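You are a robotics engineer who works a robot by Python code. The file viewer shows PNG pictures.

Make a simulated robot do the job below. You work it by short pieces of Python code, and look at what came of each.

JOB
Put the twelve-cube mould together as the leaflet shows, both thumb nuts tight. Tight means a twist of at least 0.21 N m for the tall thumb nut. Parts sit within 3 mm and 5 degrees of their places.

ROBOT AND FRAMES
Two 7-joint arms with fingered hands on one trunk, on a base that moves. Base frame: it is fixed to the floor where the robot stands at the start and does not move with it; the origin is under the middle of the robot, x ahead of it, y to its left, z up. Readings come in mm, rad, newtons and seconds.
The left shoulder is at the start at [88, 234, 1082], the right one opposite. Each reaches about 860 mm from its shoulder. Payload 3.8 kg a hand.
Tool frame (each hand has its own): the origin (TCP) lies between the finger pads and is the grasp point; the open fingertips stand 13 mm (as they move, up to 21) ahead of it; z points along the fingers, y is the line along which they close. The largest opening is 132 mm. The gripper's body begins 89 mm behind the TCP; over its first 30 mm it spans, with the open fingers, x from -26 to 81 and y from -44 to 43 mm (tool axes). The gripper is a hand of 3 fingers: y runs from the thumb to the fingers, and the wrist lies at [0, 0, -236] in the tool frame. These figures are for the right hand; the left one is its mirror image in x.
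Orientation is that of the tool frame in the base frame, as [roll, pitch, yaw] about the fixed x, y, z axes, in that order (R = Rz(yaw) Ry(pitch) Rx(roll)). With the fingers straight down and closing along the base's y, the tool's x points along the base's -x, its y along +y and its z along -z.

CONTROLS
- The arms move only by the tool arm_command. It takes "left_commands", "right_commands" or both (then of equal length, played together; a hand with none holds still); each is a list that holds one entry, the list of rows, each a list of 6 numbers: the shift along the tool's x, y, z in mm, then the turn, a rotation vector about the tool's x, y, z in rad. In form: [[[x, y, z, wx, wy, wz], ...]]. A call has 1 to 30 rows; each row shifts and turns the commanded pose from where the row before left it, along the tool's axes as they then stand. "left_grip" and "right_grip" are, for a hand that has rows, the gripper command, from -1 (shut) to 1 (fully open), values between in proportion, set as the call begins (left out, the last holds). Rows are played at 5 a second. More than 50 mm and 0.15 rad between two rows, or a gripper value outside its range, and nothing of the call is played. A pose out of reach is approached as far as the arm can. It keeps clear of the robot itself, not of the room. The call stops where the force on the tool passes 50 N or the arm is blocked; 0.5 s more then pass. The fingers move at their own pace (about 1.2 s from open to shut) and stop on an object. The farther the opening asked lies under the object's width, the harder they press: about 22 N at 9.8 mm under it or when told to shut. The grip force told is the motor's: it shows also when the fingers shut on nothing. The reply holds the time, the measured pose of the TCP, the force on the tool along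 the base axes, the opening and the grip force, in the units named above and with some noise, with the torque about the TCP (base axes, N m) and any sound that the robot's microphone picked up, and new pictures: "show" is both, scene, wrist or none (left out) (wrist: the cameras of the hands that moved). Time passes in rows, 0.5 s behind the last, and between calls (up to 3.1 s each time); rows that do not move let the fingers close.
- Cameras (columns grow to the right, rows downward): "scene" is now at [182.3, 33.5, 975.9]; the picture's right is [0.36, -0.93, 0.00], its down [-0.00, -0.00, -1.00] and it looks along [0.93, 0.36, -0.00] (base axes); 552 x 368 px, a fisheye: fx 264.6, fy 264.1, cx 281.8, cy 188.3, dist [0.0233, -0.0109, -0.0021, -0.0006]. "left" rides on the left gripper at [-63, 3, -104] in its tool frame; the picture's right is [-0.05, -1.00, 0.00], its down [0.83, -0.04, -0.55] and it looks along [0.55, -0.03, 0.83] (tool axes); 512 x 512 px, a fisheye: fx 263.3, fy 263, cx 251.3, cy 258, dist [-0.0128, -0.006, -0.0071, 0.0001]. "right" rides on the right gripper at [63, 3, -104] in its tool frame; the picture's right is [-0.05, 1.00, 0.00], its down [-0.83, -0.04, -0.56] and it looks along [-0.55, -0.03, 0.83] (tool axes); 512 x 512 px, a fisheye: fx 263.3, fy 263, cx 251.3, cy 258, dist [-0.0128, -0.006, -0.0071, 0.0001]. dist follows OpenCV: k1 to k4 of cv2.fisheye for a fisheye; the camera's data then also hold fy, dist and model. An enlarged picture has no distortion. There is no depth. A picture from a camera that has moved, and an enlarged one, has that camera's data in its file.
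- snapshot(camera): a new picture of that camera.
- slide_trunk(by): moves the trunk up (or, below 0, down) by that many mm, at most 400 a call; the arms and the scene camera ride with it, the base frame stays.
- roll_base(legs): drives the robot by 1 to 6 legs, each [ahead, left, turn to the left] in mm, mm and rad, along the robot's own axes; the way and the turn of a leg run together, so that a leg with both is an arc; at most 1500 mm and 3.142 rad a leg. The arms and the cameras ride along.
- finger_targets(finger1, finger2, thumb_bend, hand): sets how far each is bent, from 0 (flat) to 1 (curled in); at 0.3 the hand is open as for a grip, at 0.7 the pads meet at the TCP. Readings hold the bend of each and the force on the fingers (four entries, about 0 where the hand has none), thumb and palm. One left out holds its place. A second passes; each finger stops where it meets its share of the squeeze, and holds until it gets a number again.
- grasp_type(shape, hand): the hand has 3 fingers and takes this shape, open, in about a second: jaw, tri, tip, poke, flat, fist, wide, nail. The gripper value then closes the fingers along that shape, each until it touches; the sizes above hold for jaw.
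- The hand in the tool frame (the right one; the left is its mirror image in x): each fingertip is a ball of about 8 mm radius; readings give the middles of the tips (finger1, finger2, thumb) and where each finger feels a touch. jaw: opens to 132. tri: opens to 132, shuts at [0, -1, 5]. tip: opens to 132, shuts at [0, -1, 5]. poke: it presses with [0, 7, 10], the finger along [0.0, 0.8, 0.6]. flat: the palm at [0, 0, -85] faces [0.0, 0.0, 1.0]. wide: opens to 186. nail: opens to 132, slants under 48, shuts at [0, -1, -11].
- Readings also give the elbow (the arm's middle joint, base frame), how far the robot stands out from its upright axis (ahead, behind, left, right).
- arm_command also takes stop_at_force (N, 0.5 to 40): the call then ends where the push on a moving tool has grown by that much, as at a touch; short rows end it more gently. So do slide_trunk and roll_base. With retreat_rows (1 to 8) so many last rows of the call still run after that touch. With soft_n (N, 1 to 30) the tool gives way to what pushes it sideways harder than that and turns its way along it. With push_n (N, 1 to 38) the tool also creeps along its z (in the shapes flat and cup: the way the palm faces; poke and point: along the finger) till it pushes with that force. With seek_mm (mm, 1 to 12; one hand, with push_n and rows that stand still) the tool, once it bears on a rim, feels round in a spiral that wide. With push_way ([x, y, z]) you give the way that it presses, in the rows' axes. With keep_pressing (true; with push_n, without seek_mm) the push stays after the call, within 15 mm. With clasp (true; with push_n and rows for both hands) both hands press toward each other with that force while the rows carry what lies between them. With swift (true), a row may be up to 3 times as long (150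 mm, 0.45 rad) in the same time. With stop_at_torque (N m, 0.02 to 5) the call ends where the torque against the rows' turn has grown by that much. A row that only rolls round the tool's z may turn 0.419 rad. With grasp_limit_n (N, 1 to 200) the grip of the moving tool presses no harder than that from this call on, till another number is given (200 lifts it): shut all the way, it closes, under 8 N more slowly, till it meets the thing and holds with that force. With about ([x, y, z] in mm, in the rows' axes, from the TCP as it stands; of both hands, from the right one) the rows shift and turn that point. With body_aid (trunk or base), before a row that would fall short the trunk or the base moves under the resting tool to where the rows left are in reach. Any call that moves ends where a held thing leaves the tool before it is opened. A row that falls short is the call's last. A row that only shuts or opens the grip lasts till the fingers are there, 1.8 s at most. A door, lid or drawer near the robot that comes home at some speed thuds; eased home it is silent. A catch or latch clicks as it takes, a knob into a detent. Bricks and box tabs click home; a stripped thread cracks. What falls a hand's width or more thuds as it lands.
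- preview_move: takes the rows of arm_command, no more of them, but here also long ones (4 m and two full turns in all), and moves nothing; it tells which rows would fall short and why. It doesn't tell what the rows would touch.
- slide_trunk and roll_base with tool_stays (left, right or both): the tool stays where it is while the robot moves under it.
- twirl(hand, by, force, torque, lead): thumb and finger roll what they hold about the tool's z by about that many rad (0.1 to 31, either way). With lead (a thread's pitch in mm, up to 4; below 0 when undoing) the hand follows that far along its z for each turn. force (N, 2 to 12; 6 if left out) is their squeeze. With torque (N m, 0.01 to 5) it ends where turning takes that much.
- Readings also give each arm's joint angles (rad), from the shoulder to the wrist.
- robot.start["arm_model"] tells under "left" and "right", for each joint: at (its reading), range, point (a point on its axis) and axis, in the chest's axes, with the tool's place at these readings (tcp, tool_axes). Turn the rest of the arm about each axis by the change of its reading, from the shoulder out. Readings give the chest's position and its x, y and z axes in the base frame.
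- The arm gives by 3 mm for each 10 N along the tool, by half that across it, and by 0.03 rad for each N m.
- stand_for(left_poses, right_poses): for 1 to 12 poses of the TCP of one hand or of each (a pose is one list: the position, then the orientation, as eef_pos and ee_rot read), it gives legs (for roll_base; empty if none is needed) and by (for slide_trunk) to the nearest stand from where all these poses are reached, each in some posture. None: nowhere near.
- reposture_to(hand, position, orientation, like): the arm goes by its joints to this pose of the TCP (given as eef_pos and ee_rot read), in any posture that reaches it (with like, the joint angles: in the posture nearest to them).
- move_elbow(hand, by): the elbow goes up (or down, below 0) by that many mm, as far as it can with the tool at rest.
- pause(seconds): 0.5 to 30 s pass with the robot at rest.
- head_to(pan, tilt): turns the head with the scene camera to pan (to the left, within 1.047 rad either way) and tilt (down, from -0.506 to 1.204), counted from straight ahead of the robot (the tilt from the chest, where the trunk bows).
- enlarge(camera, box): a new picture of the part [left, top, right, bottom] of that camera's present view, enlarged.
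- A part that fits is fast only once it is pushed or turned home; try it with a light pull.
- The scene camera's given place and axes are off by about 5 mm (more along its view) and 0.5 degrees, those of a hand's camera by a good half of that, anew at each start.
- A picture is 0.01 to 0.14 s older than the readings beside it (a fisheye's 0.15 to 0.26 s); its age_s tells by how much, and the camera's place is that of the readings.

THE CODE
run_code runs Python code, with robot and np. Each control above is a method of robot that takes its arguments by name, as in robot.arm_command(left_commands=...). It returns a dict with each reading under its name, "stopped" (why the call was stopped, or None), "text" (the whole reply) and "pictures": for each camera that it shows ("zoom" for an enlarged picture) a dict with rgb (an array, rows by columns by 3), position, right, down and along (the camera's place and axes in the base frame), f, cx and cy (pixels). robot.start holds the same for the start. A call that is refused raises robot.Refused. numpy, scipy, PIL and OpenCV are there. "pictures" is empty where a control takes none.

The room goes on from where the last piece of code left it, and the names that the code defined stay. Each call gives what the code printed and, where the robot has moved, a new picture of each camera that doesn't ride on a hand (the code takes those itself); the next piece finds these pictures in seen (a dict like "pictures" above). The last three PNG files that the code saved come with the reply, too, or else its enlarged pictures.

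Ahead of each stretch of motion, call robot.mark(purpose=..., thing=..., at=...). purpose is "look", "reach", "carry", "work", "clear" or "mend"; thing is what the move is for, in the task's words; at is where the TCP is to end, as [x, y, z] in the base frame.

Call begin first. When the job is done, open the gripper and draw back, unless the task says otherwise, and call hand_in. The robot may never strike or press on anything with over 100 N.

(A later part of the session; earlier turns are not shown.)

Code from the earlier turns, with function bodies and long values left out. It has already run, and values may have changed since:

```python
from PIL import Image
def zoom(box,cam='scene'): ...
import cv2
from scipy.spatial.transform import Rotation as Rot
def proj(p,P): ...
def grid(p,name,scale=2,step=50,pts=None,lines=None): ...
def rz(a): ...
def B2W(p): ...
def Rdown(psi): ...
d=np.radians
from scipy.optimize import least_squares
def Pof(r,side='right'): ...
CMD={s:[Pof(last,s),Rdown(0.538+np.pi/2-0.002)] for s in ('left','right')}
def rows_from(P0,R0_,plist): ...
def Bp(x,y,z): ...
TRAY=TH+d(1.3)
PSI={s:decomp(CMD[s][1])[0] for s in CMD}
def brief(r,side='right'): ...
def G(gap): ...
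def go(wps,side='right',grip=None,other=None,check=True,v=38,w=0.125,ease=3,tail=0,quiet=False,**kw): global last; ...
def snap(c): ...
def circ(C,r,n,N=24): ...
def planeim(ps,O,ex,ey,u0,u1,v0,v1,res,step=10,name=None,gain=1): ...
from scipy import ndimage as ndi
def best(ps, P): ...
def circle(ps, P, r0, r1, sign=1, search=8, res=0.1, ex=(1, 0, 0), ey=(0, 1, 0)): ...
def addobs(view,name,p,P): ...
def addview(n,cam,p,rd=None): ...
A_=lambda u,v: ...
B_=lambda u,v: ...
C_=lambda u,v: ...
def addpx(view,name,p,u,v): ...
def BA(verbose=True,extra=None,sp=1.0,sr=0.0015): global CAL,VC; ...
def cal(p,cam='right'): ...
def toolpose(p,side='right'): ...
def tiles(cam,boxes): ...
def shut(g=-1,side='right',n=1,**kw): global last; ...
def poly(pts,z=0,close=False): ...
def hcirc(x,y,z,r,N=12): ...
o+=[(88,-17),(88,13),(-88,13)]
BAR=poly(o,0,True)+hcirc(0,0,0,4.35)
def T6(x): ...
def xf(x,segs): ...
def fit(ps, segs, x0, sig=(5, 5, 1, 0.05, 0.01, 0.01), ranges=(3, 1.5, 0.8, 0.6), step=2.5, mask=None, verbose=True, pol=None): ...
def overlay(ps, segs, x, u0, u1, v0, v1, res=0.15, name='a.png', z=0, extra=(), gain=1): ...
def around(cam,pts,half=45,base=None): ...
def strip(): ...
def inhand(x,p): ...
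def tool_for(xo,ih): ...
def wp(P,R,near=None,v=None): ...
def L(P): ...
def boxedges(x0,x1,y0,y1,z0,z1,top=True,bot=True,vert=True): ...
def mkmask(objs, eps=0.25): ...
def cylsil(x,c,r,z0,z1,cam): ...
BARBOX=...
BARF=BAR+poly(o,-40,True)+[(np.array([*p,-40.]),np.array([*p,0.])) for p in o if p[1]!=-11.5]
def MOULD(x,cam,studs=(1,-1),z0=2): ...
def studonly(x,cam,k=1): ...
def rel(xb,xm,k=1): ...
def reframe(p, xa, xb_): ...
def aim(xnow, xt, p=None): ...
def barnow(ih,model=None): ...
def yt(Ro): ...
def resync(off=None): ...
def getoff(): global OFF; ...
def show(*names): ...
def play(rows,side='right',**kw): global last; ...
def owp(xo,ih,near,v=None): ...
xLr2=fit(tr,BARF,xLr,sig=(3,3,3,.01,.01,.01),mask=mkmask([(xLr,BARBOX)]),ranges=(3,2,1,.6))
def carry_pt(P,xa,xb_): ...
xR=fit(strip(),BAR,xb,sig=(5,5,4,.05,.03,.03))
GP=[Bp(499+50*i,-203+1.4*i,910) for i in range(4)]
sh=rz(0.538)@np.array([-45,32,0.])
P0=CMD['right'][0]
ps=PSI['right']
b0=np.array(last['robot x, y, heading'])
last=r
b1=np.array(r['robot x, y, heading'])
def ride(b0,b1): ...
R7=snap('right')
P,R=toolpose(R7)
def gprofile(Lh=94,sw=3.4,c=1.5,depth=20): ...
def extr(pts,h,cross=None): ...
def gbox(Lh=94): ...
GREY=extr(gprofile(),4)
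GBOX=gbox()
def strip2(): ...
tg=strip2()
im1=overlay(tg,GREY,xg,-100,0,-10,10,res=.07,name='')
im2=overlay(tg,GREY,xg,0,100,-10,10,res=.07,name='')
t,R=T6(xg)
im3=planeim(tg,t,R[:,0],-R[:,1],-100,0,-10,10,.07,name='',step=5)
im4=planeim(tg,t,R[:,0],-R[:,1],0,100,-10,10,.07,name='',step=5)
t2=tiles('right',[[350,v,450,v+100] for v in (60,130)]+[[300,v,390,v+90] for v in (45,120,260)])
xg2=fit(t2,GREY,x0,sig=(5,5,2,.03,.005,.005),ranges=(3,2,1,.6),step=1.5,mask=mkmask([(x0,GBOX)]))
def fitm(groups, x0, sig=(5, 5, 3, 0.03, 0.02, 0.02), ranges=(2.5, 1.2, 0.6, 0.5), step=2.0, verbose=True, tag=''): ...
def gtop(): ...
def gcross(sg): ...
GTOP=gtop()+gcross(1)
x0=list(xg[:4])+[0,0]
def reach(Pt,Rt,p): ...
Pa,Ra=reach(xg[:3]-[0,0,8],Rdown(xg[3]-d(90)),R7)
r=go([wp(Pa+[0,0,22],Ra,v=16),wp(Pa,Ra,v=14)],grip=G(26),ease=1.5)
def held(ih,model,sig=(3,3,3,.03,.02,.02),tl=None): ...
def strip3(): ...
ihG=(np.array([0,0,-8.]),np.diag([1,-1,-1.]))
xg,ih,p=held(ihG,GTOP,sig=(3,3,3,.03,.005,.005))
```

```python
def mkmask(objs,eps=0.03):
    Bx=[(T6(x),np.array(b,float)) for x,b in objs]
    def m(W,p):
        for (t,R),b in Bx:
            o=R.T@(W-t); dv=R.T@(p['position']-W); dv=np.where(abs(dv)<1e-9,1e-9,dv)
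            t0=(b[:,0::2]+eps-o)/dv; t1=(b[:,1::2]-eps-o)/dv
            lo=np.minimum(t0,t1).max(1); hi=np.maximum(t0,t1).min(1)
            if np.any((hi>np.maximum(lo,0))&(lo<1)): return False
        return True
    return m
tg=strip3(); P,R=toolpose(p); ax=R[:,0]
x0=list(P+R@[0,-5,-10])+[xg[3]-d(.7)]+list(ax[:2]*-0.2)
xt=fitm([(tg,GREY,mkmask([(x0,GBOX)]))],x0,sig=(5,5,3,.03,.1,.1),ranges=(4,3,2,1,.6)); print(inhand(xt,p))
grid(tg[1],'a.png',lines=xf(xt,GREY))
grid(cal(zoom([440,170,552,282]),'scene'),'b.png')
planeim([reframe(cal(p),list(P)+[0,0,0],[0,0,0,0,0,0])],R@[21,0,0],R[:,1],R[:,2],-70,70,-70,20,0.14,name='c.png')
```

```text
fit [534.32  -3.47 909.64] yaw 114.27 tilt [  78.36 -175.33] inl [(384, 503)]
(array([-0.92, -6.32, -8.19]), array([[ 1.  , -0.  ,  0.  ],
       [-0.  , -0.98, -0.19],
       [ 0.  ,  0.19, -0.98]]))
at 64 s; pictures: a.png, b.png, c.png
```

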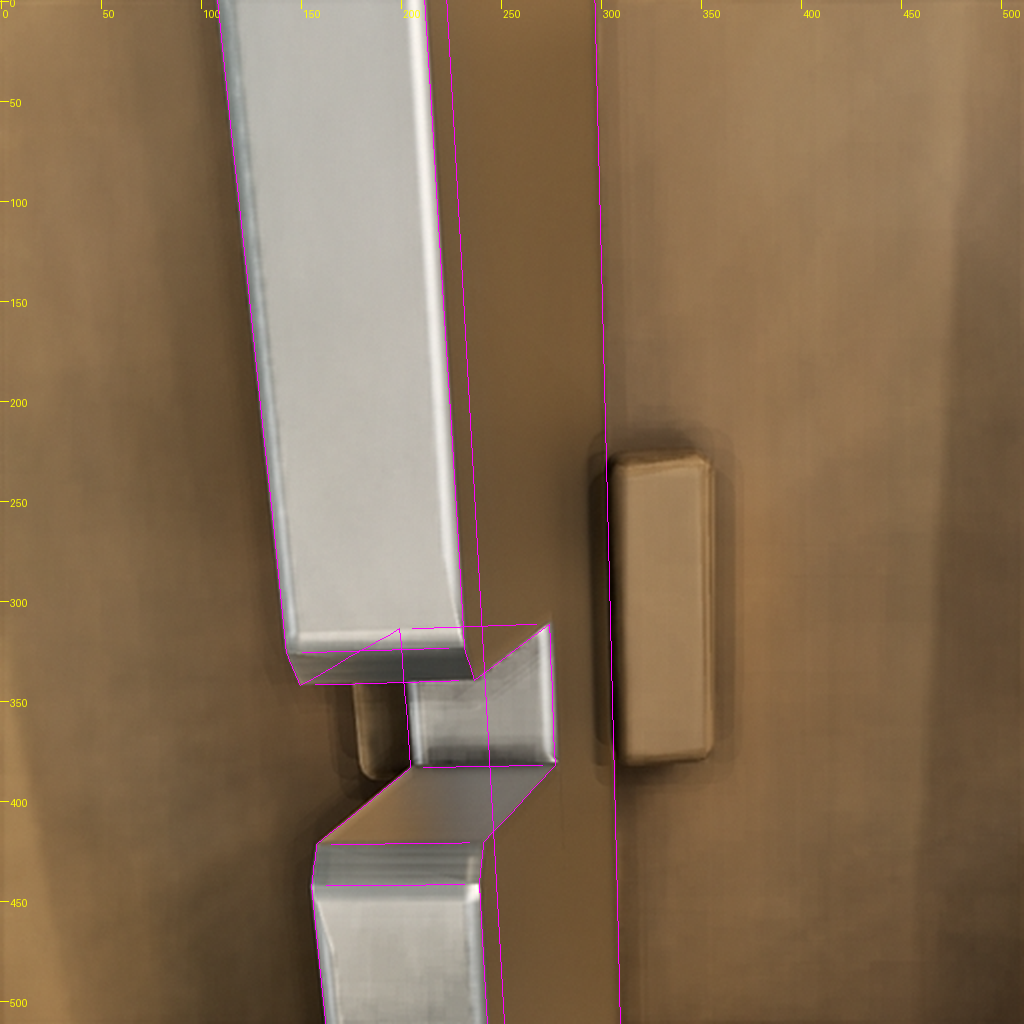

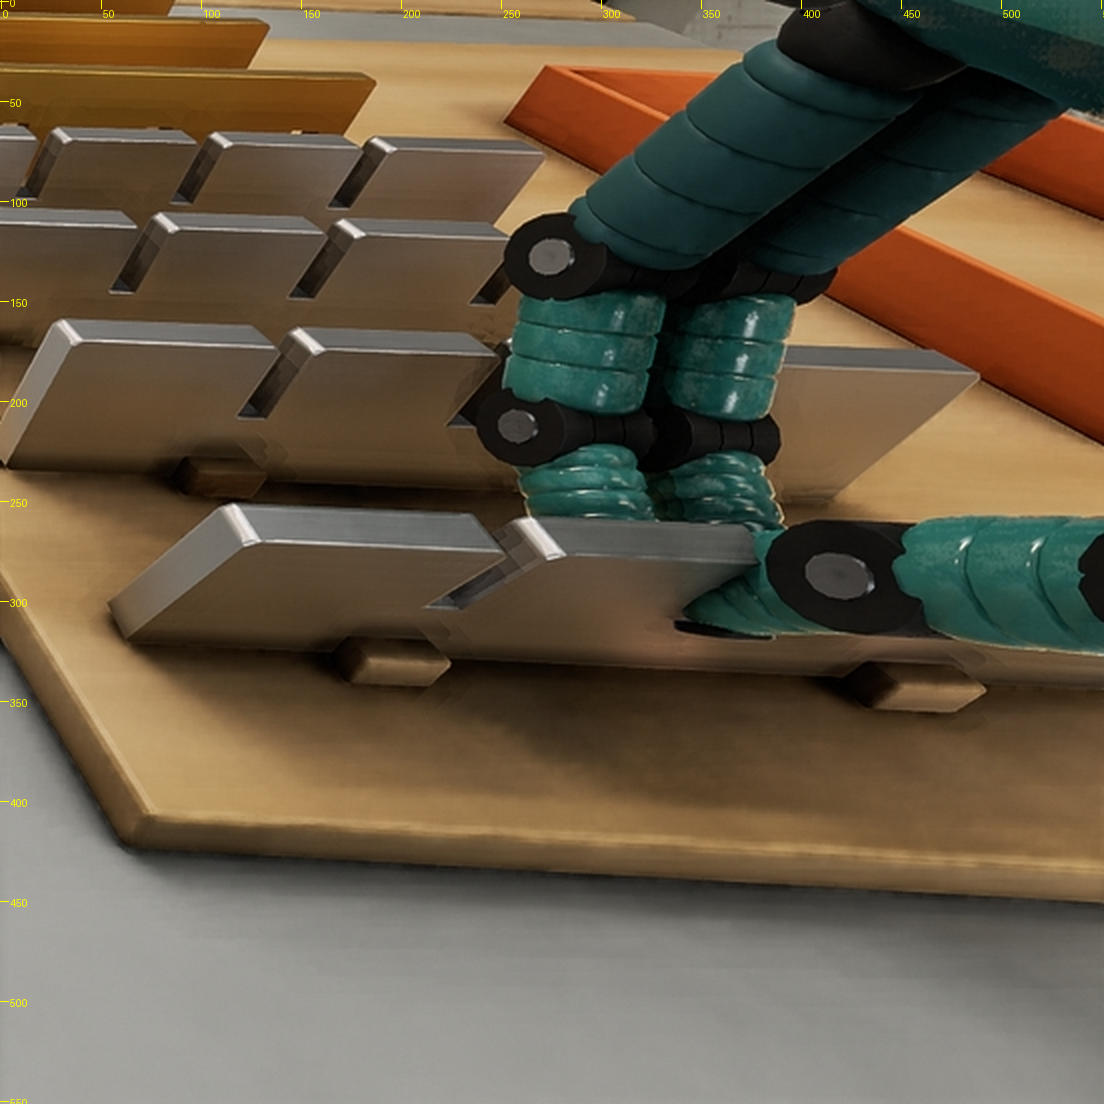

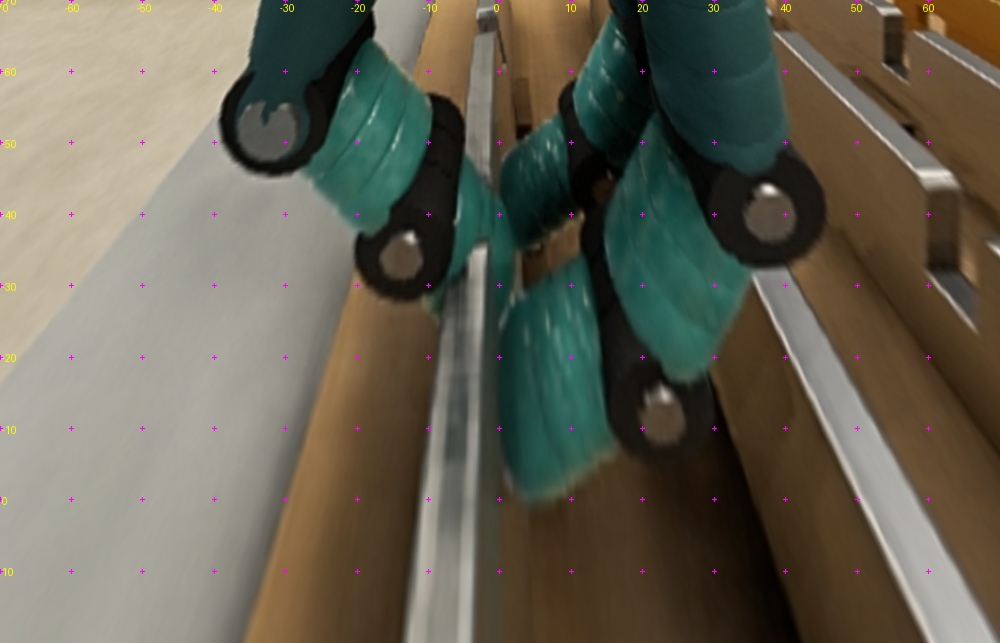

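```python
SB=[[45,165,135,255],[100,135,190,225],[255,145,345,235],[225,200,315,290],[220,245,310,335]]
ts=tiles('scene',SB)
xLs=fitm([(ts,BARF,mkmask([(xLr2,BARBOX)]))],xLr2,ranges=(5,3,1.5,.6,.5),sig=(5,5,3,.01,.005,.005),tag='L')
xRs=fitm([(ts,BARF,mkmask([(xR,BARBOX)]))],xR,ranges=(5,3,1.5,.6,.5),sig=(5,5,3,.01,.005,.005),tag='R')
def mould_from(xl,xr):
    v=xl[:3]-xr[:3]; ph=np.arctan2(v[1],v[0])-np.pi/2; print('   span %.2f yaw %.2f barL %.2f barR %.2f dz %.2f'%(np.linalg.norm(v),np.degrees(ph),np.degrees(xl[3]-ph),np.degrees(xr[3]+np.pi-ph),v[2]))
    return np.r_[(xl[:3]+xr[:3])/2,ph,0,0]
XM=mould_from(xLs,xRs); print(XM[:3])
XM=np.array([437.8,350.2,913.0,XM[3],0,0])
def Mp(x,y,z,X=None):
    t,R=T6(XM if X is None else X); return t+R@[x,y,z]
PHI=XM[3]
tgt=Mp(72,0,40+14-9)
robot.mark(purpose='carry',thing='first grey plate into the far grooves',at=L(Mp(72,0,-9)))
getoff(); print(OFF[0])
P0=CMD['right'][0]; ps=PSI['right']
r=go([(P0+[0,0,22],ps,None,12),(P0+[0,0,58]+B2W([6,14,0]),ps,None,22),(Bp(560,-40,978),ps-d(5)),(Mp(70,-20,66),PHI+d(.5)),(tgt+[4,1,0],PHI+d(.2),None,18)],v=36,ease=2.5)
R8=snap('right'); grid(R8,'a.png'); grid(snap('left'),'b.png')
```

```text
L fit [410.67 452.28 914.97] yaw 14.38 tilt [-3.57 -3.11] inl [(586, 639)]
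R fit [463.62 247.75 914.55] yaw -165.80 tilt [25.03  2.61] inl [(397, 469)]
   span 211.27 yaw 14.52 barL -0.13 barR -0.32 dz 0.42
[437.15 350.02 914.76]
[ 2.27  0.95 -2.24]
rows 18
right t 68.5 stop None P [512.8 369.9 956. ] dP [ 1.3   0.65 -2.  ] psi 15.08 tilt [-2.16  4.17] F [-0.3, -0.1, -4.4] T [-0.04, -0.01, 0.0] gap 1.9 gf 22.4
   ff [6.9, 8.0, 0.0, 0.0, 31.9, 0.0] tips [[12.2, 6.2, 3.9], [-12.4, 6.1, 4.8], [-0.5, -5.2, 1.9]] q [1.716, 0.372, -1.299, 1.262, 1.592, -1.552, 1.508] trunk [-476.0, 6.0]
   > right_touch: [[11.9, 1.2, 5.0], [-10.6, 0.9, 4.6], [-0.3, -6.7, 4.5]]
   > right joints allow a turn about the tool's z of: [1.396, -4.363]
at 68 s; pictures: scene, a.png, b.png
```

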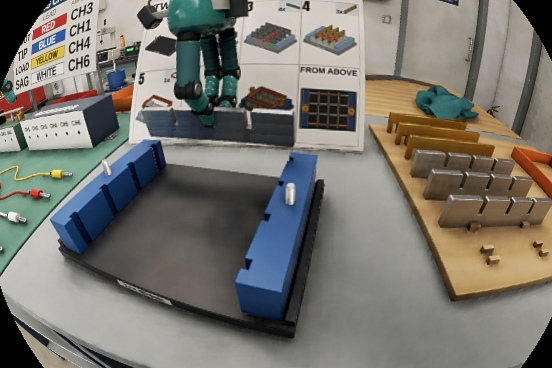

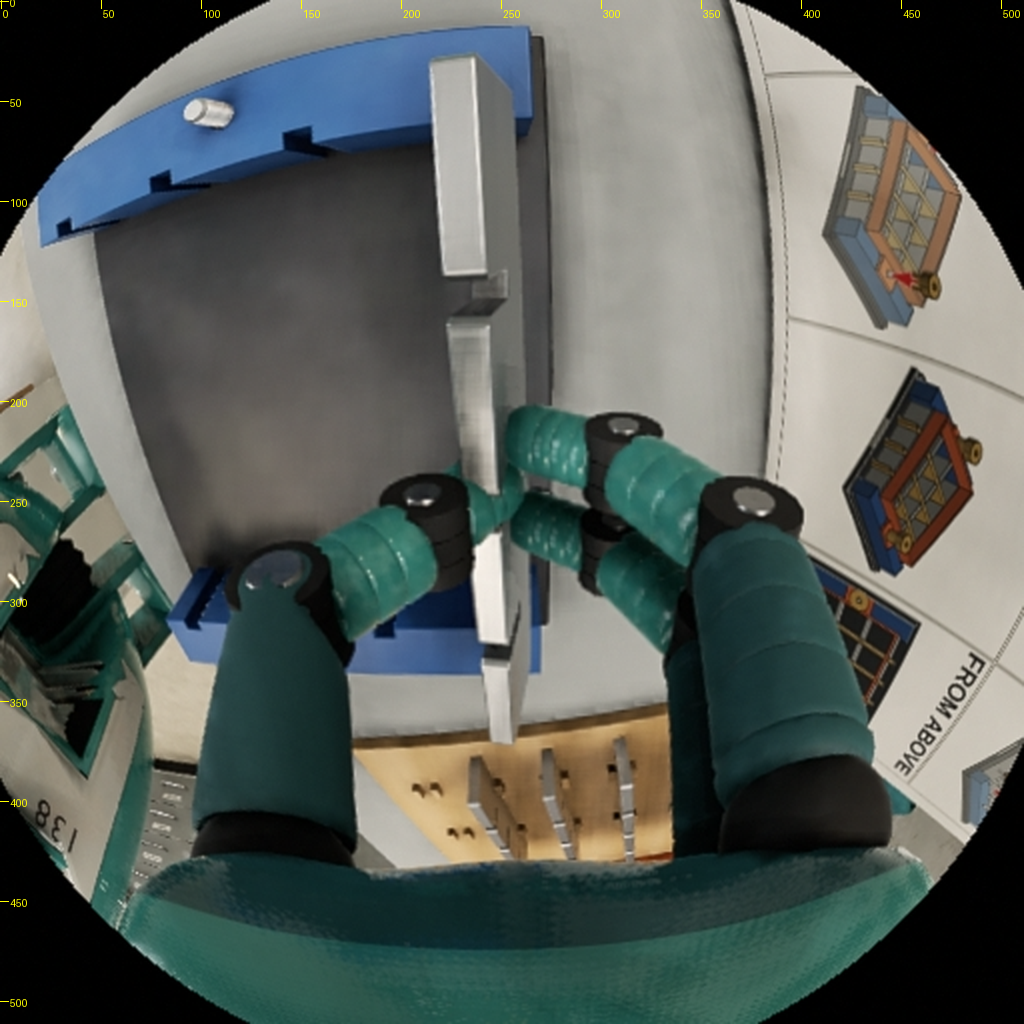

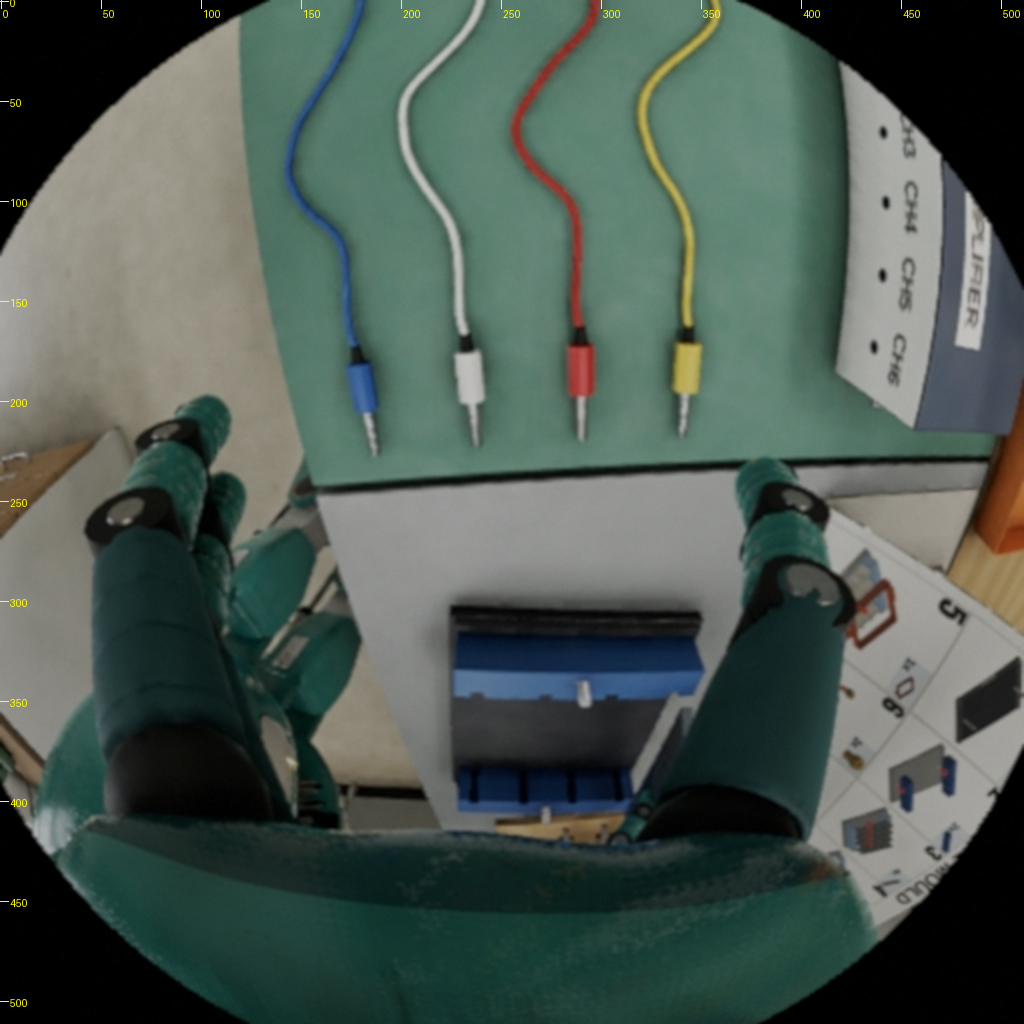

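```python
def fingermask(p,rd=None):
    rd=rd or last; P,R=toolpose(p); caps=[]
    for T in rd['right_fingertips']:
        s=1 if T is not rd['right_fingertips'][2] else -1; y=abs(T[1])
        pts=[[T[0],s*y,T[2]],[T[0],s*(y+17-.2*(y-8)),-13-.27*(y-8)],[T[0],s*(42+.5*(y-8)),-42-.3*(y-8)],[T[0],s*28,-95]]
        pts=[P+R@q for q in pts]; caps+=[(pts[0],pts[1],10),(pts[1],pts[2],13),(pts[2],pts[3],14)]
    caps.append((P+R@[0,0,-125],P+R@[0,0,-200],45))
    C=np.array([a+(b-a)*t for a,b,r in caps for t in np.linspace(0,1,8)]); Rr=np.array([r for a,b,r in caps for t in range(8)])
    def m(W,q):
        v=q['position']-W; Ln=np.linalg.norm(v); v=v/Ln; t=np.clip((C-W)@v,0,Ln)
        return not np.any(np.linalg.norm(C-W-t[:,None]*v,axis=1)<Rr)
    return m
def both(*ms): return lambda W,q: all(m(W,q) for m in ms)
def autotiles(cam,pts,half=48,base=None):
    b=base or cal(snap(cam),cam); H,W=b['rgb'].shape[:2]; uv=[proj(b,P) for P in pts]; out=[]
    for P,(u,v) in zip(pts,uv):
        if not(-10<u<W+10 and -10<v<H+10): continue
        if any(12<proj(q,P)[0]<q['rgb'].shape[1]-12 and 12<proj(q,P)[1]<q['rgb'].shape[0]-12 and min(*proj(q,P),*(np.array(q['rgb'].shape[1::-1])-proj(q,P)))>60 for q in out): continue
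        u=np.clip(u,half,W-half); v=np.clip(v,half,H-half); out.append(cal(zoom([u-half,v-half,u+half,v+half],cam),cam))
    return out
def barpose(X,k):
    t,R=T6(X); return np.r_[t+R@[0,105.85*k,0],X[3]+(0 if k>0 else -np.pi),X[4],X[5]]
def barpts(X): return [Mp(x,y,z,X) for y in (100,-100) for x in (-55,55,0,-85,85) for z in (-10,)]
BARV=BAR[:-12]+[(np.array([*p_,-38.]),np.array([*p_,-1.])) for p_ in o if p_[1]!=-11.5]
P,R=toolpose(R8); iht=inhand(xt,p); x0=list(P+R@iht[0])+list(yt(R@iht[1])); fm=fingermask(R8)
tg=strip3(); xg=fitm([(tg,GREY,both(mkmask([(x0,GBOX)]),fm))],x0,sig=(3,3,3,.03,.05,.05),tag='plate'); ih=inhand(xg,R8); print(ih)
trb=autotiles('right',barpts(XM)); print(len(trb))
mk=both(mkmask([(xg,GBOX),(barpose(XM,1),BARBOX),(barpose(XM,-1),BARBOX)]),fm)
xl=fitm([(trb,BARV,mk)],barpose(XM,1),ranges=(4,2,1,.6,.5),sig=(4,4,3,.01,.004,.004),tag='L'); xr=fitm([(trb,BARV,mk)],barpose(XM,-1),ranges=(4,2,1,.6,.5),sig=(4,4,3,.01,.004,.004),tag='R')
Xr=mould_from(xl,xr)
overlay(trb,BAR,xl,-100,100,-30,30,name='a.png'); overlay(trb,BAR,xr,-100,100,-30,30,name='b.png')
```

```text
plate fit [507.72 366.86 964.65] yaw 104.83 tilt [  40.41 -176.31] inl [(333, 412)]
(array([-0.84, -6.79, -7.39]), array([[ 1.  ,  0.  ,  0.01],
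       [ 0.  , -0.98, -0.18],
       [ 0.01,  0.18, -0.98]]))
6
L fit [411.37 451.2  913.08] yaw 14.49 tilt [ 0.71 -2.46] inl [(355, 384)]
R fit [464.52 246.55 912.91] yaw -165.69 tilt [10.09  1.91] inl [(176, 195)]
   span 211.45 yaw 14.56 barL -0.07 barR -0.25 dz 0.17
at 68 s; pictures: a.png, b.png
```

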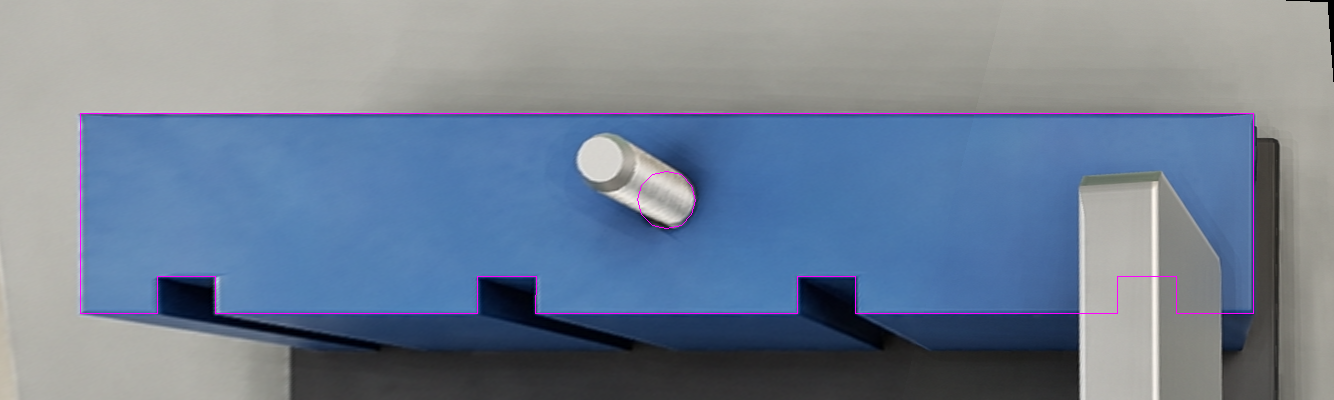

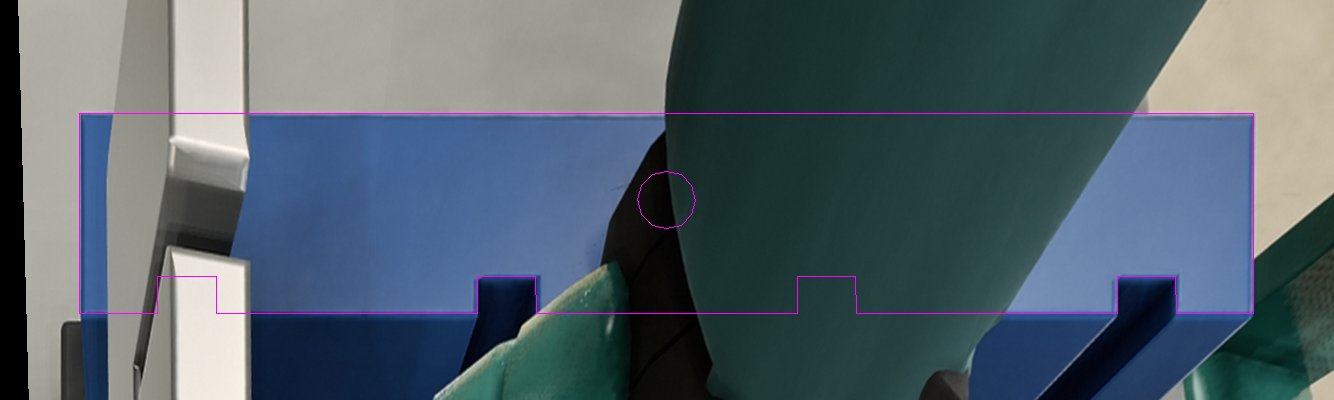

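```python
ASM={'L':np.array([0,105.75,0,d(-.1),0,0]),'R':np.array([0,-105.75,0,np.pi+d(-.25),0,0])}
def barpose(X,k):
    a=ASM['L' if k>0 else 'R']; t,R=T6(X); return np.r_[t+R@a[:3],X[3]+a[3],X[4],X[5]]
ASMSEG=xf(ASM['L'],BARV)+xf(ASM['R'],BARV)
PLACED=[]   # (pose in the mould frame, boxes)
def inM(X,x):
    t,R=T6(X); t2,R2=T6(x); return np.r_[R.T@(t2-t),yt(R.T@R2)]
def fromM(X,x):
    t,R=T6(X); t2,R2=T6(list(x)+[0]*(6-len(x))); return np.r_[t+R@t2,yt(R@R2)]
def fitM(cam,extra,fm,X0=None,tl=None,verbose=True):
    X0=XM if X0 is None else X0
    tl=tl or (autotiles(cam,barpts(X0)) if cam!='scene' else tiles('scene',SB))
    mk=mkmask(extra+[(barpose(X0,1),BARBOX),(barpose(X0,-1),BARBOX)]+[(fromM(X0,x),b) for x,b in PLACED])
    return fitm([(tl,ASMSEG,both(mk,fm) if fm else mk)],X0,ranges=(4,2,1,.6,.5),sig=(4,4,3,.01,.004,.004),step=3,tag='mould '+cam,verbose=verbose),tl
def ends(xm,Lh=91.5,z=-40):
    t,R=T6(xm); return [t+R@[s,0,z] for s in (Lh,-Lh)]
Xr,_=fitM('right',[(xg,GBOX)],fm,tl=trb); print(inM(Xr,xg))
Pa,Ra=aim(xg,fromM(Xr,[72,0,42.2,d(90)]),R8)
r=go([wp(Pa,Ra)],v=6,w=0.05,ease=1.5)
def measure(ih,model,box,scene=True,sig=(3,3,3,.03,.04,.04)):
    p=snap('right'); P,R=toolpose(p); x0=list(P+R@ih[0])+list(yt(R@ih[1])); fm=fingermask(p); tg=strip3()
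    x=fitm([(tg,model,both(mkmask([(x0,box)]),fm))],x0,sig=sig,tag='part')
    Xr,_=fitM('right',[(x,box)],fm); xm=inM(Xr,x); print('   right: ',xm[:3],'yaw %.2f'%np.degrees(xm[3]),'tilt',xm[4:]*1000,'ends',*ends(xm))
    if scene:
        Xs,_=fitM('scene',[(x,box)],fm); t,R=T6(x)
        tp=[reframe(q,Xs,Xr) for q in autotiles('scene',[t+R@[s,0,-20] for s in (-70,70,0,-90,90)],40)]
        xs=fitm([(tp,model,both(mkmask([(x,box),(barpose(Xr,1),BARBOX),(barpose(Xr,-1),BARBOX)]+[(fromM(Xr,y),b) for y,b in PLACED]),fm))],x,sig=(1,1,1,.005,.01,.01),tag='part scene'); xm2=inM(Xr,xs)
        print('   scene: ',xm2[:3],'yaw %.2f'%np.degrees(xm2[3]),'tilt',xm2[4:]*1000,'ends',*ends(xm2))
    return x,inhand(x,p),p,Xr
xg,ih,p,Xr=measure(ih,GREY,GBOX); grid(p,'a.png')
```

```text
mould right fit [437.92 348.86 913.07] yaw 14.56 tilt [ 0.22 -2.02] inl [(356, 420)]
[72.19 -0.14 51.44  1.58 -0.   -0.18]
rows 6
right t 69.9 stop None P [512.4 369.2 946.7] dP [ 2.48  0.2  -0.98] psi 14.63 tilt [-43.62 171.12] F [0.0, -0.7, -3.5] T [-0.02, -0.02, -0.03] gap 1.9 gf 22.2
   ff [7.3, 8.4, 0.0, 0.0, 32.0, 0.0] tips [[12.2, 6.2, 3.9], [-12.4, 6.1, 4.8], [-0.5, -5.2, 1.9]] q [1.674, 0.326, -1.251, 1.082, 1.695, -1.602, 1.37] trunk [-476.0, 6.0]
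   > right_touch: [[10.2, 0.9, 5.9], [-11.5, 0.2, 4.9], [-0.6, -6.9, 2.6]]
   > right joints allow a turn about the tool's z of: [1.571, -4.363]
part fit [507.61 367.14 956.06] yaw 104.43 tilt [ 0.13 -9.27] inl [(334, 406)]
mould right fit [437.3  348.33 914.72] yaw 14.43 tilt [-8.53  2.48] inl [(396, 461)]
   right:  [72.59  0.38 41.67] yaw 90.00 tilt [  5.47 -13.54] ends [73.13 92.1   2.17] [ 73.13 -90.9    1.17]
mould scene fit [437.18 350.09 914.86] yaw 14.42 tilt [-0.07 -2.95] inl [(514, 548)]
part scene fit [508.08 367.6  956.52] yaw 104.58 tilt [  1.65 -17.1 ] inl [(389, 465)]
   scene:  [73.16  0.7  42.14] yaw 90.14 tilt [  4.98 -21.5 ] ends [73.78 92.4   2.6 ] [ 74.25 -90.6    1.7 ]
at 70 s; pictures: scene, a.png
```

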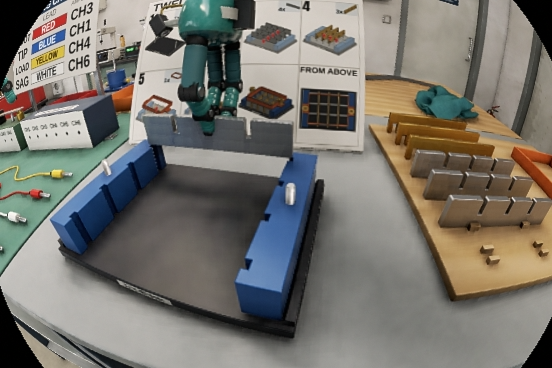

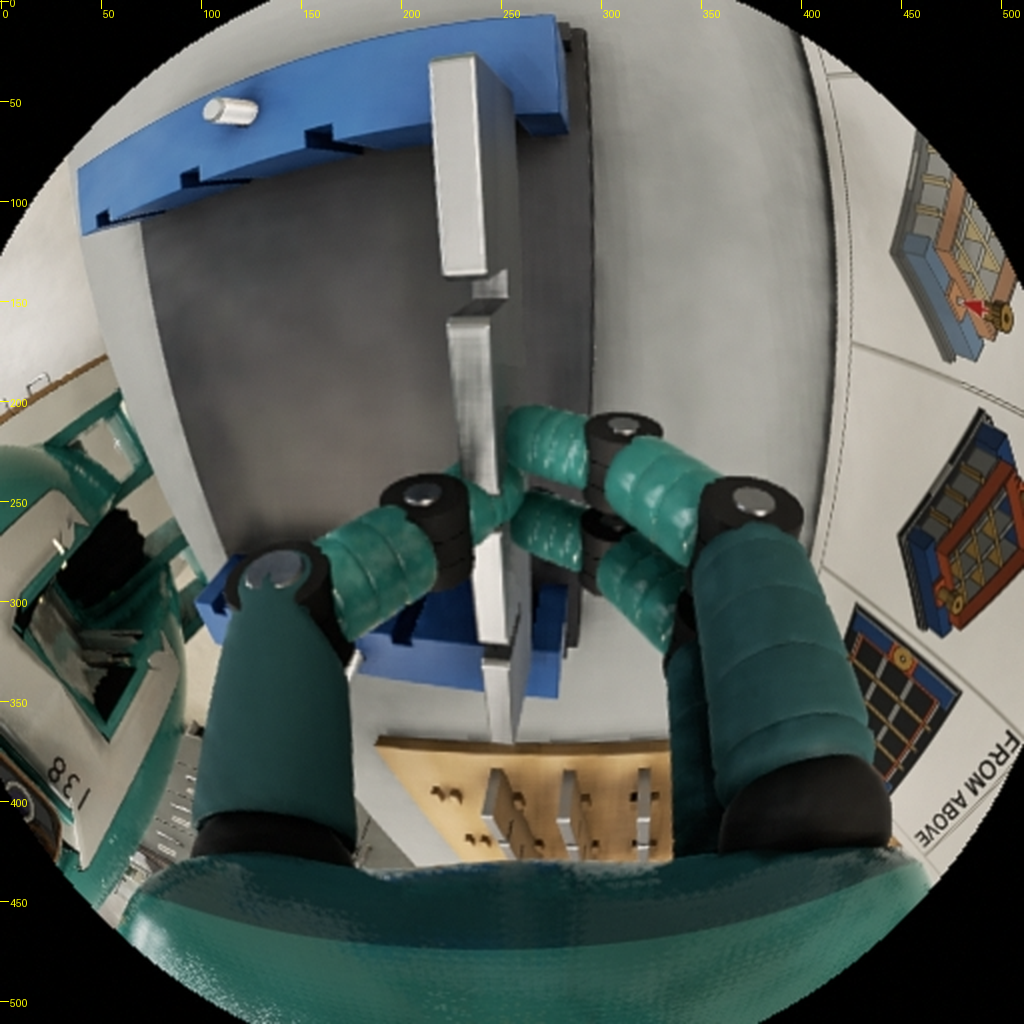

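```python
def endviews(x,Xr,gx,name='a.png'):
    ims=[]
    for k in (1,-1):
        C=Mp(gx,91.5*k,0,Xr); tz=around('right',[C],40); t,R=T6(Xr)
        ims.append(np.array(overlay(tz,[],np.r_[C,Xr[3:]],-14,14,-14,14,res=0.055,name='',extra=xf(barpose(Xr,k),BAR))))
    for k in (1,-1):
        C=Mp(gx,91.5*k,0,Xr); b=cal(snap('scene'),'scene'); u,v=proj(b,C); q=cal(zoom([u-20,v-24,u+20,v+16]),'scene'); ims.append(cv2.resize(q['rgb'],ims[0].shape[1::-1]))
    Image.fromarray(np.vstack([np.hstack(ims[:2]),np.hstack(ims[2:])])).save(name)
endviews(xg,Xr,72)
```

```text
at 70 s; pictures: a.png
```

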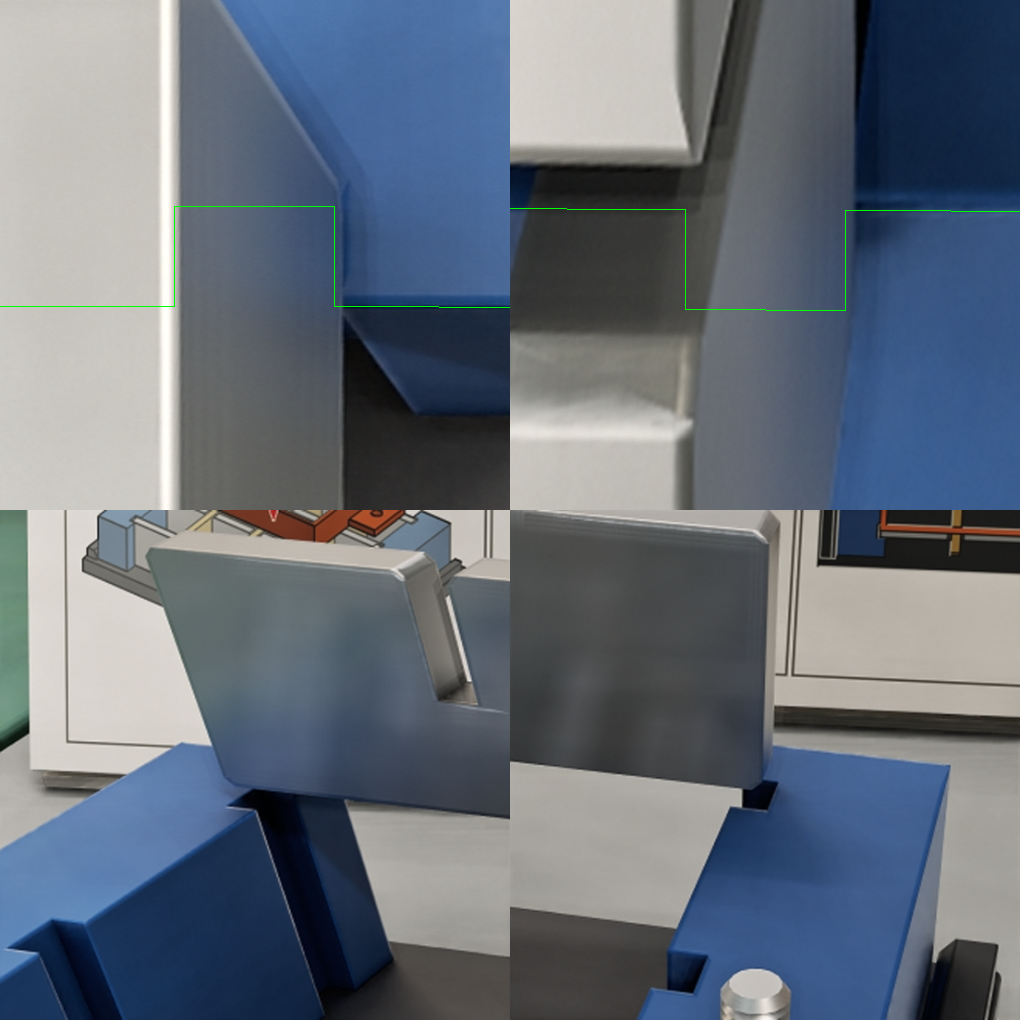

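```python
Pa,Ra=aim(xg,fromM(Xr,[72,-0.2,41.3,d(90)]),p)
r=go([wp(Pa,Ra)],v=3,w=0.02,ease=0.5)
xg,ih,p,Xr=measure(ih,GREY,GBOX,scene=False); endviews(xg,Xr,72)
```

```text
rows 2
right t 70.5 stop None P [510.3 368.4 945.9] dP [ 0.9   0.19 -1.34] psi 14.67 tilt [-49.45 180.97] F [0.5, 0.2, -4.5] T [0.04, 0.02, -0.03] gap 1.9 gf 22.2
   ff [7.4, 8.4, 0.0, 0.1, 32.2, 0.0] tips [[12.2, 6.2, 3.9], [-12.4, 6.1, 4.8], [-0.5, -5.2, 1.9]] q [1.672, 0.321, -1.25, 1.066, 1.703, -1.609, 1.361] trunk [-476.0, 6.0]
   > right_touch: [[10.4, 1.3, 4.0], [-12.4, 1.0, 4.5], [0.5, -7.9, 2.8]]
   > right joints allow a turn about the tool's z of: [1.571, -4.363]
part fit [506.   366.43 955.38] yaw 104.33 tilt [-4.22  0.91] inl [(335, 406)]
mould right fit [435.49 348.12 914.13] yaw 14.44 tilt [-0.23  2.47] inl [(393, 463)]
   right:  [72.75  0.16 41.43] yaw 89.89 tilt [-4.26 -0.52] ends [72.94 91.49  1.04] [ 72.61 -91.51   1.82]
at 71 s; pictures: scene, a.png
```

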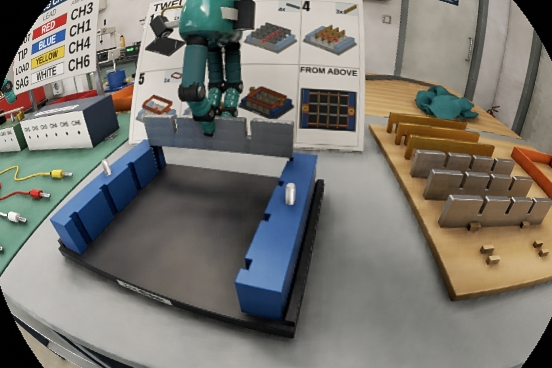

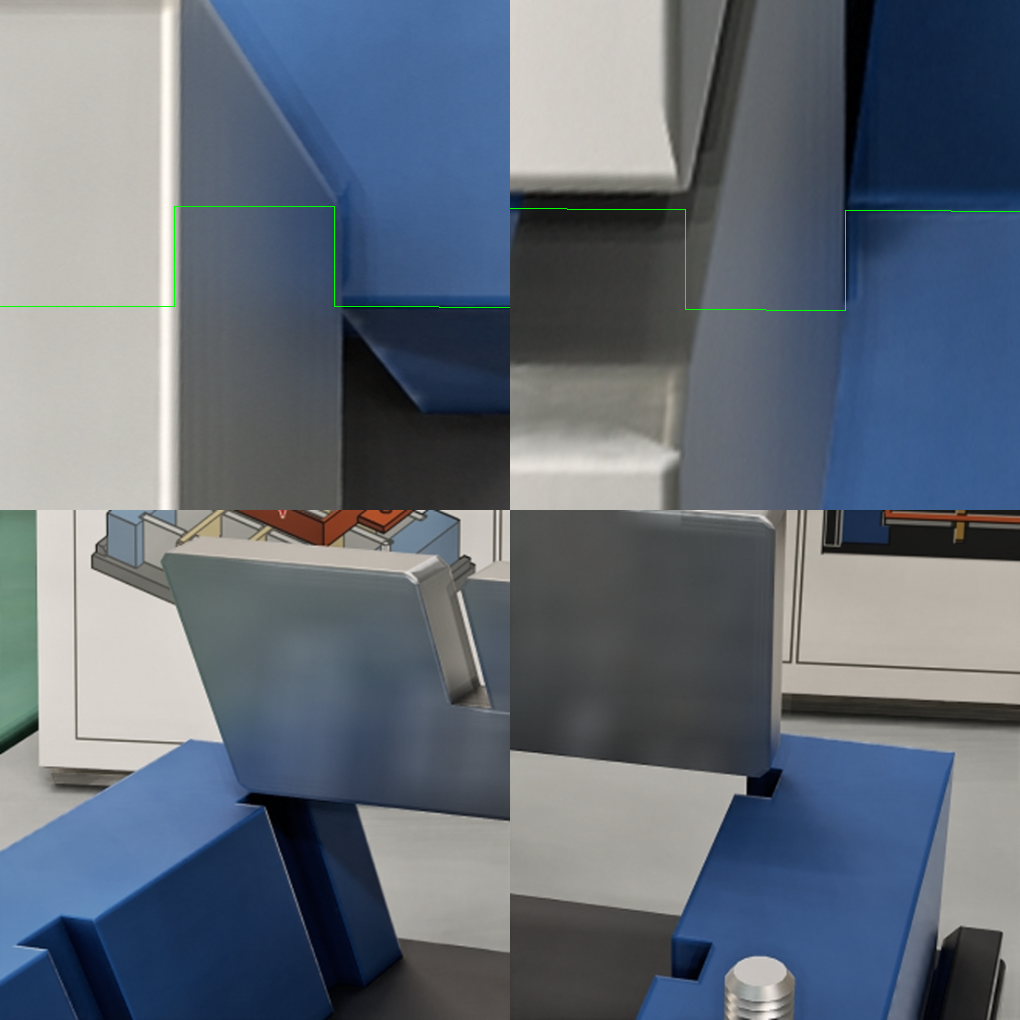

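```python
def insert(Pa,Ra,total,first=(0.7,1.8,3.5,6),stop=6,step=5):
    zs=list(first)
    while zs[-1]<total-1e-6: zs.append(min(total,zs[-1]+step))
    getoff()
    r=play(rows_from(*CMD['right'],[(Pa,Ra)]+[(Pa-[0,0,z],Ra) for z in zs]),stop_at_force=stop)
    return r
Pa,Ra=aim(xg,fromM(Xr,[71.95,-0.1,41.2,d(89.97),-0.002,0]),p)
r=insert(Pa,Ra,42.5)
print(last['text'].split('\n')[-3:])
p=snap('right'); grid(p,'a.png')
```

```text
right t 72.6 stop stopped in row 8 (right hand): the force on the tool changed by as much as was asked; the commanded pose now lies on the row's line, as far along as the tool got P [510.5 369.9 935. ] dP [ 1.83  2.12 30.48] psi 14.43 tilt [-50.93 185.76] F [-0.3, 3.3, -2.4] T [-0.11, -0.04, -0.01] gap 1.9 gf 21.9
   ff [7.2, 9.7, 0.0, 0.0, 38.3, 0.0] tips [[12.2, 6.2, 3.9], [-12.4, 6.1, 4.8], [-0.5, -5.2, 1.9]] q [1.655, 0.311, -1.253, 1.058, 1.691, -1.6, 1.36] trunk [-476.0, 5.0]
   > right_touch: [[11.7, 1.0, 5.1], [-11.2, 1.1, 4.4], [-0.2, -6.8, 1.4]]
   > right joints allow a turn about the tool's z of: [1.571, -4.363]
   > stopped in row 8 (right hand): the force on the tool changed by as much as was asked; the commanded pose now lies on the row's line, as far along as the tool got
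['chest axes: [[0.8502, 0.5052, -0.1481], [-0.5109, 0.8596, -0.0003], [0.1272, 0.0759, 0.989]]', 'head pan, tilt: [-0.051, 0.62]', "stopped in row 8 (right hand): the force on the tool changed by as much as was asked; the commanded pose now lies on the row's line, as far along as the tool got"]
at 73 s; pictures: scene, a.png
```

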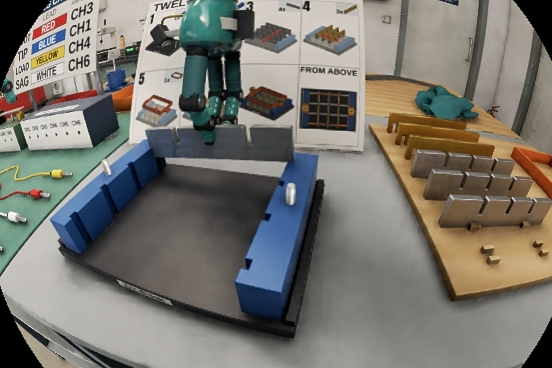

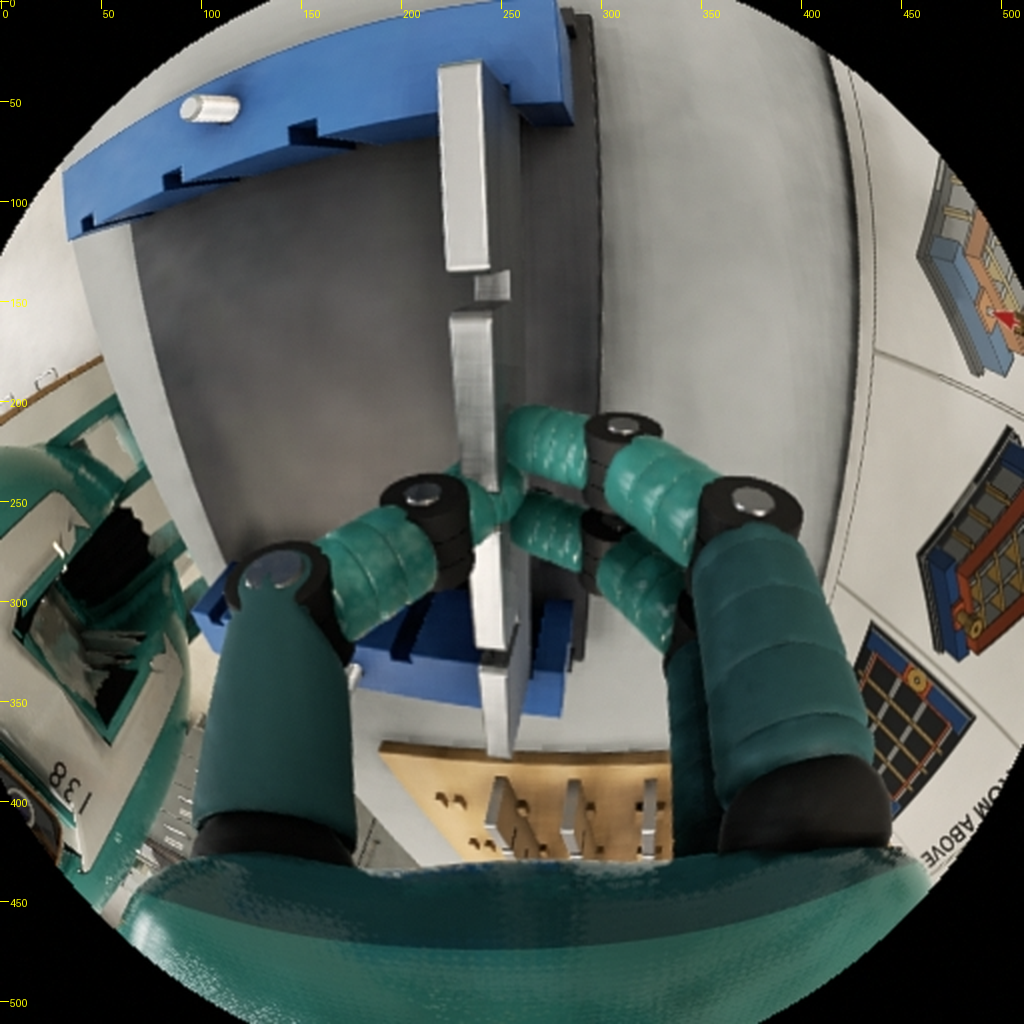

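```python
def resync_line(Pa,Ra):
    # after a force stop on a vertical line
    P,R=toolpose(snap('right')); z=(P[2]-OFF[0][2]+Pof(last)[2]-OFFT[2])/2
    CMD['right']=[np.array([Pa[0],Pa[1],z]),Ra]
OFFT=np.array([0.9,0.2,-1.34])
resync_line(Pa,Ra); print(CMD['right'][0])
P,R=toolpose(p); ihp=(ih[0]+[1,0.6,0.5],Rot.from_rotvec([0,-0.09,0]).as_matrix()@ih[1])
x0=list(P+R@ihp[0])+list(yt(R@ihp[1])); print(x0)
xg=fitm([(strip3(),GREY,both(mkmask([(x0,GBOX)]),fingermask(p)))],x0,sig=(3,3,3,.03,.05,.05),ranges=(5,4,3,2,1,.6)); ih=inhand(xg,p)
xg,ih,p,Xr=measure(ih,GREY,GBOX,scene=True); endviews(xg,Xr,72)
```

```text
[508.67 367.78 936.33]
[np.float64(506.64262650589166), np.float64(368.88671918556906), np.float64(943.8681188126498), np.float64(1.8350231531651475), np.float64(-0.09341873131382862), np.float64(-0.01859758993391258)]
 fit [506.08 368.36 944.5 ] yaw 104.29 tilt [-70.27 -21.33] inl [(314, 420)]
part fit [506.09 368.37 944.5 ] yaw 104.30 tilt [-70.23 -20.64] inl [(322, 415)]
mould right fit [437.41 349.43 913.63] yaw 14.46 tilt [ 2.11 -1.87] inl [(421, 480)]
   right:  [71.31  1.24 30.7 ] yaw 89.85 tilt [-74.67  -0.11] ends [ 71.56  89.5  -16.02] [ 71.07 -92.99  -2.37]
mould scene fit [436.76 349.45 915.33] yaw 14.28 tilt [-1.95 -2.7 ] inl [(425, 508)]
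part scene fit [506.78 369.26 944.48] yaw 104.57 tilt [-65.66 -28.22] inl [(386, 441)]
   scene:  [72.2   1.93 30.68] yaw 90.12 tilt [-72.14  -8.59] ends [ 72.38  90.31 -15.81] [ 72.71 -92.22  -2.62]
at 73 s; pictures: a.png
```

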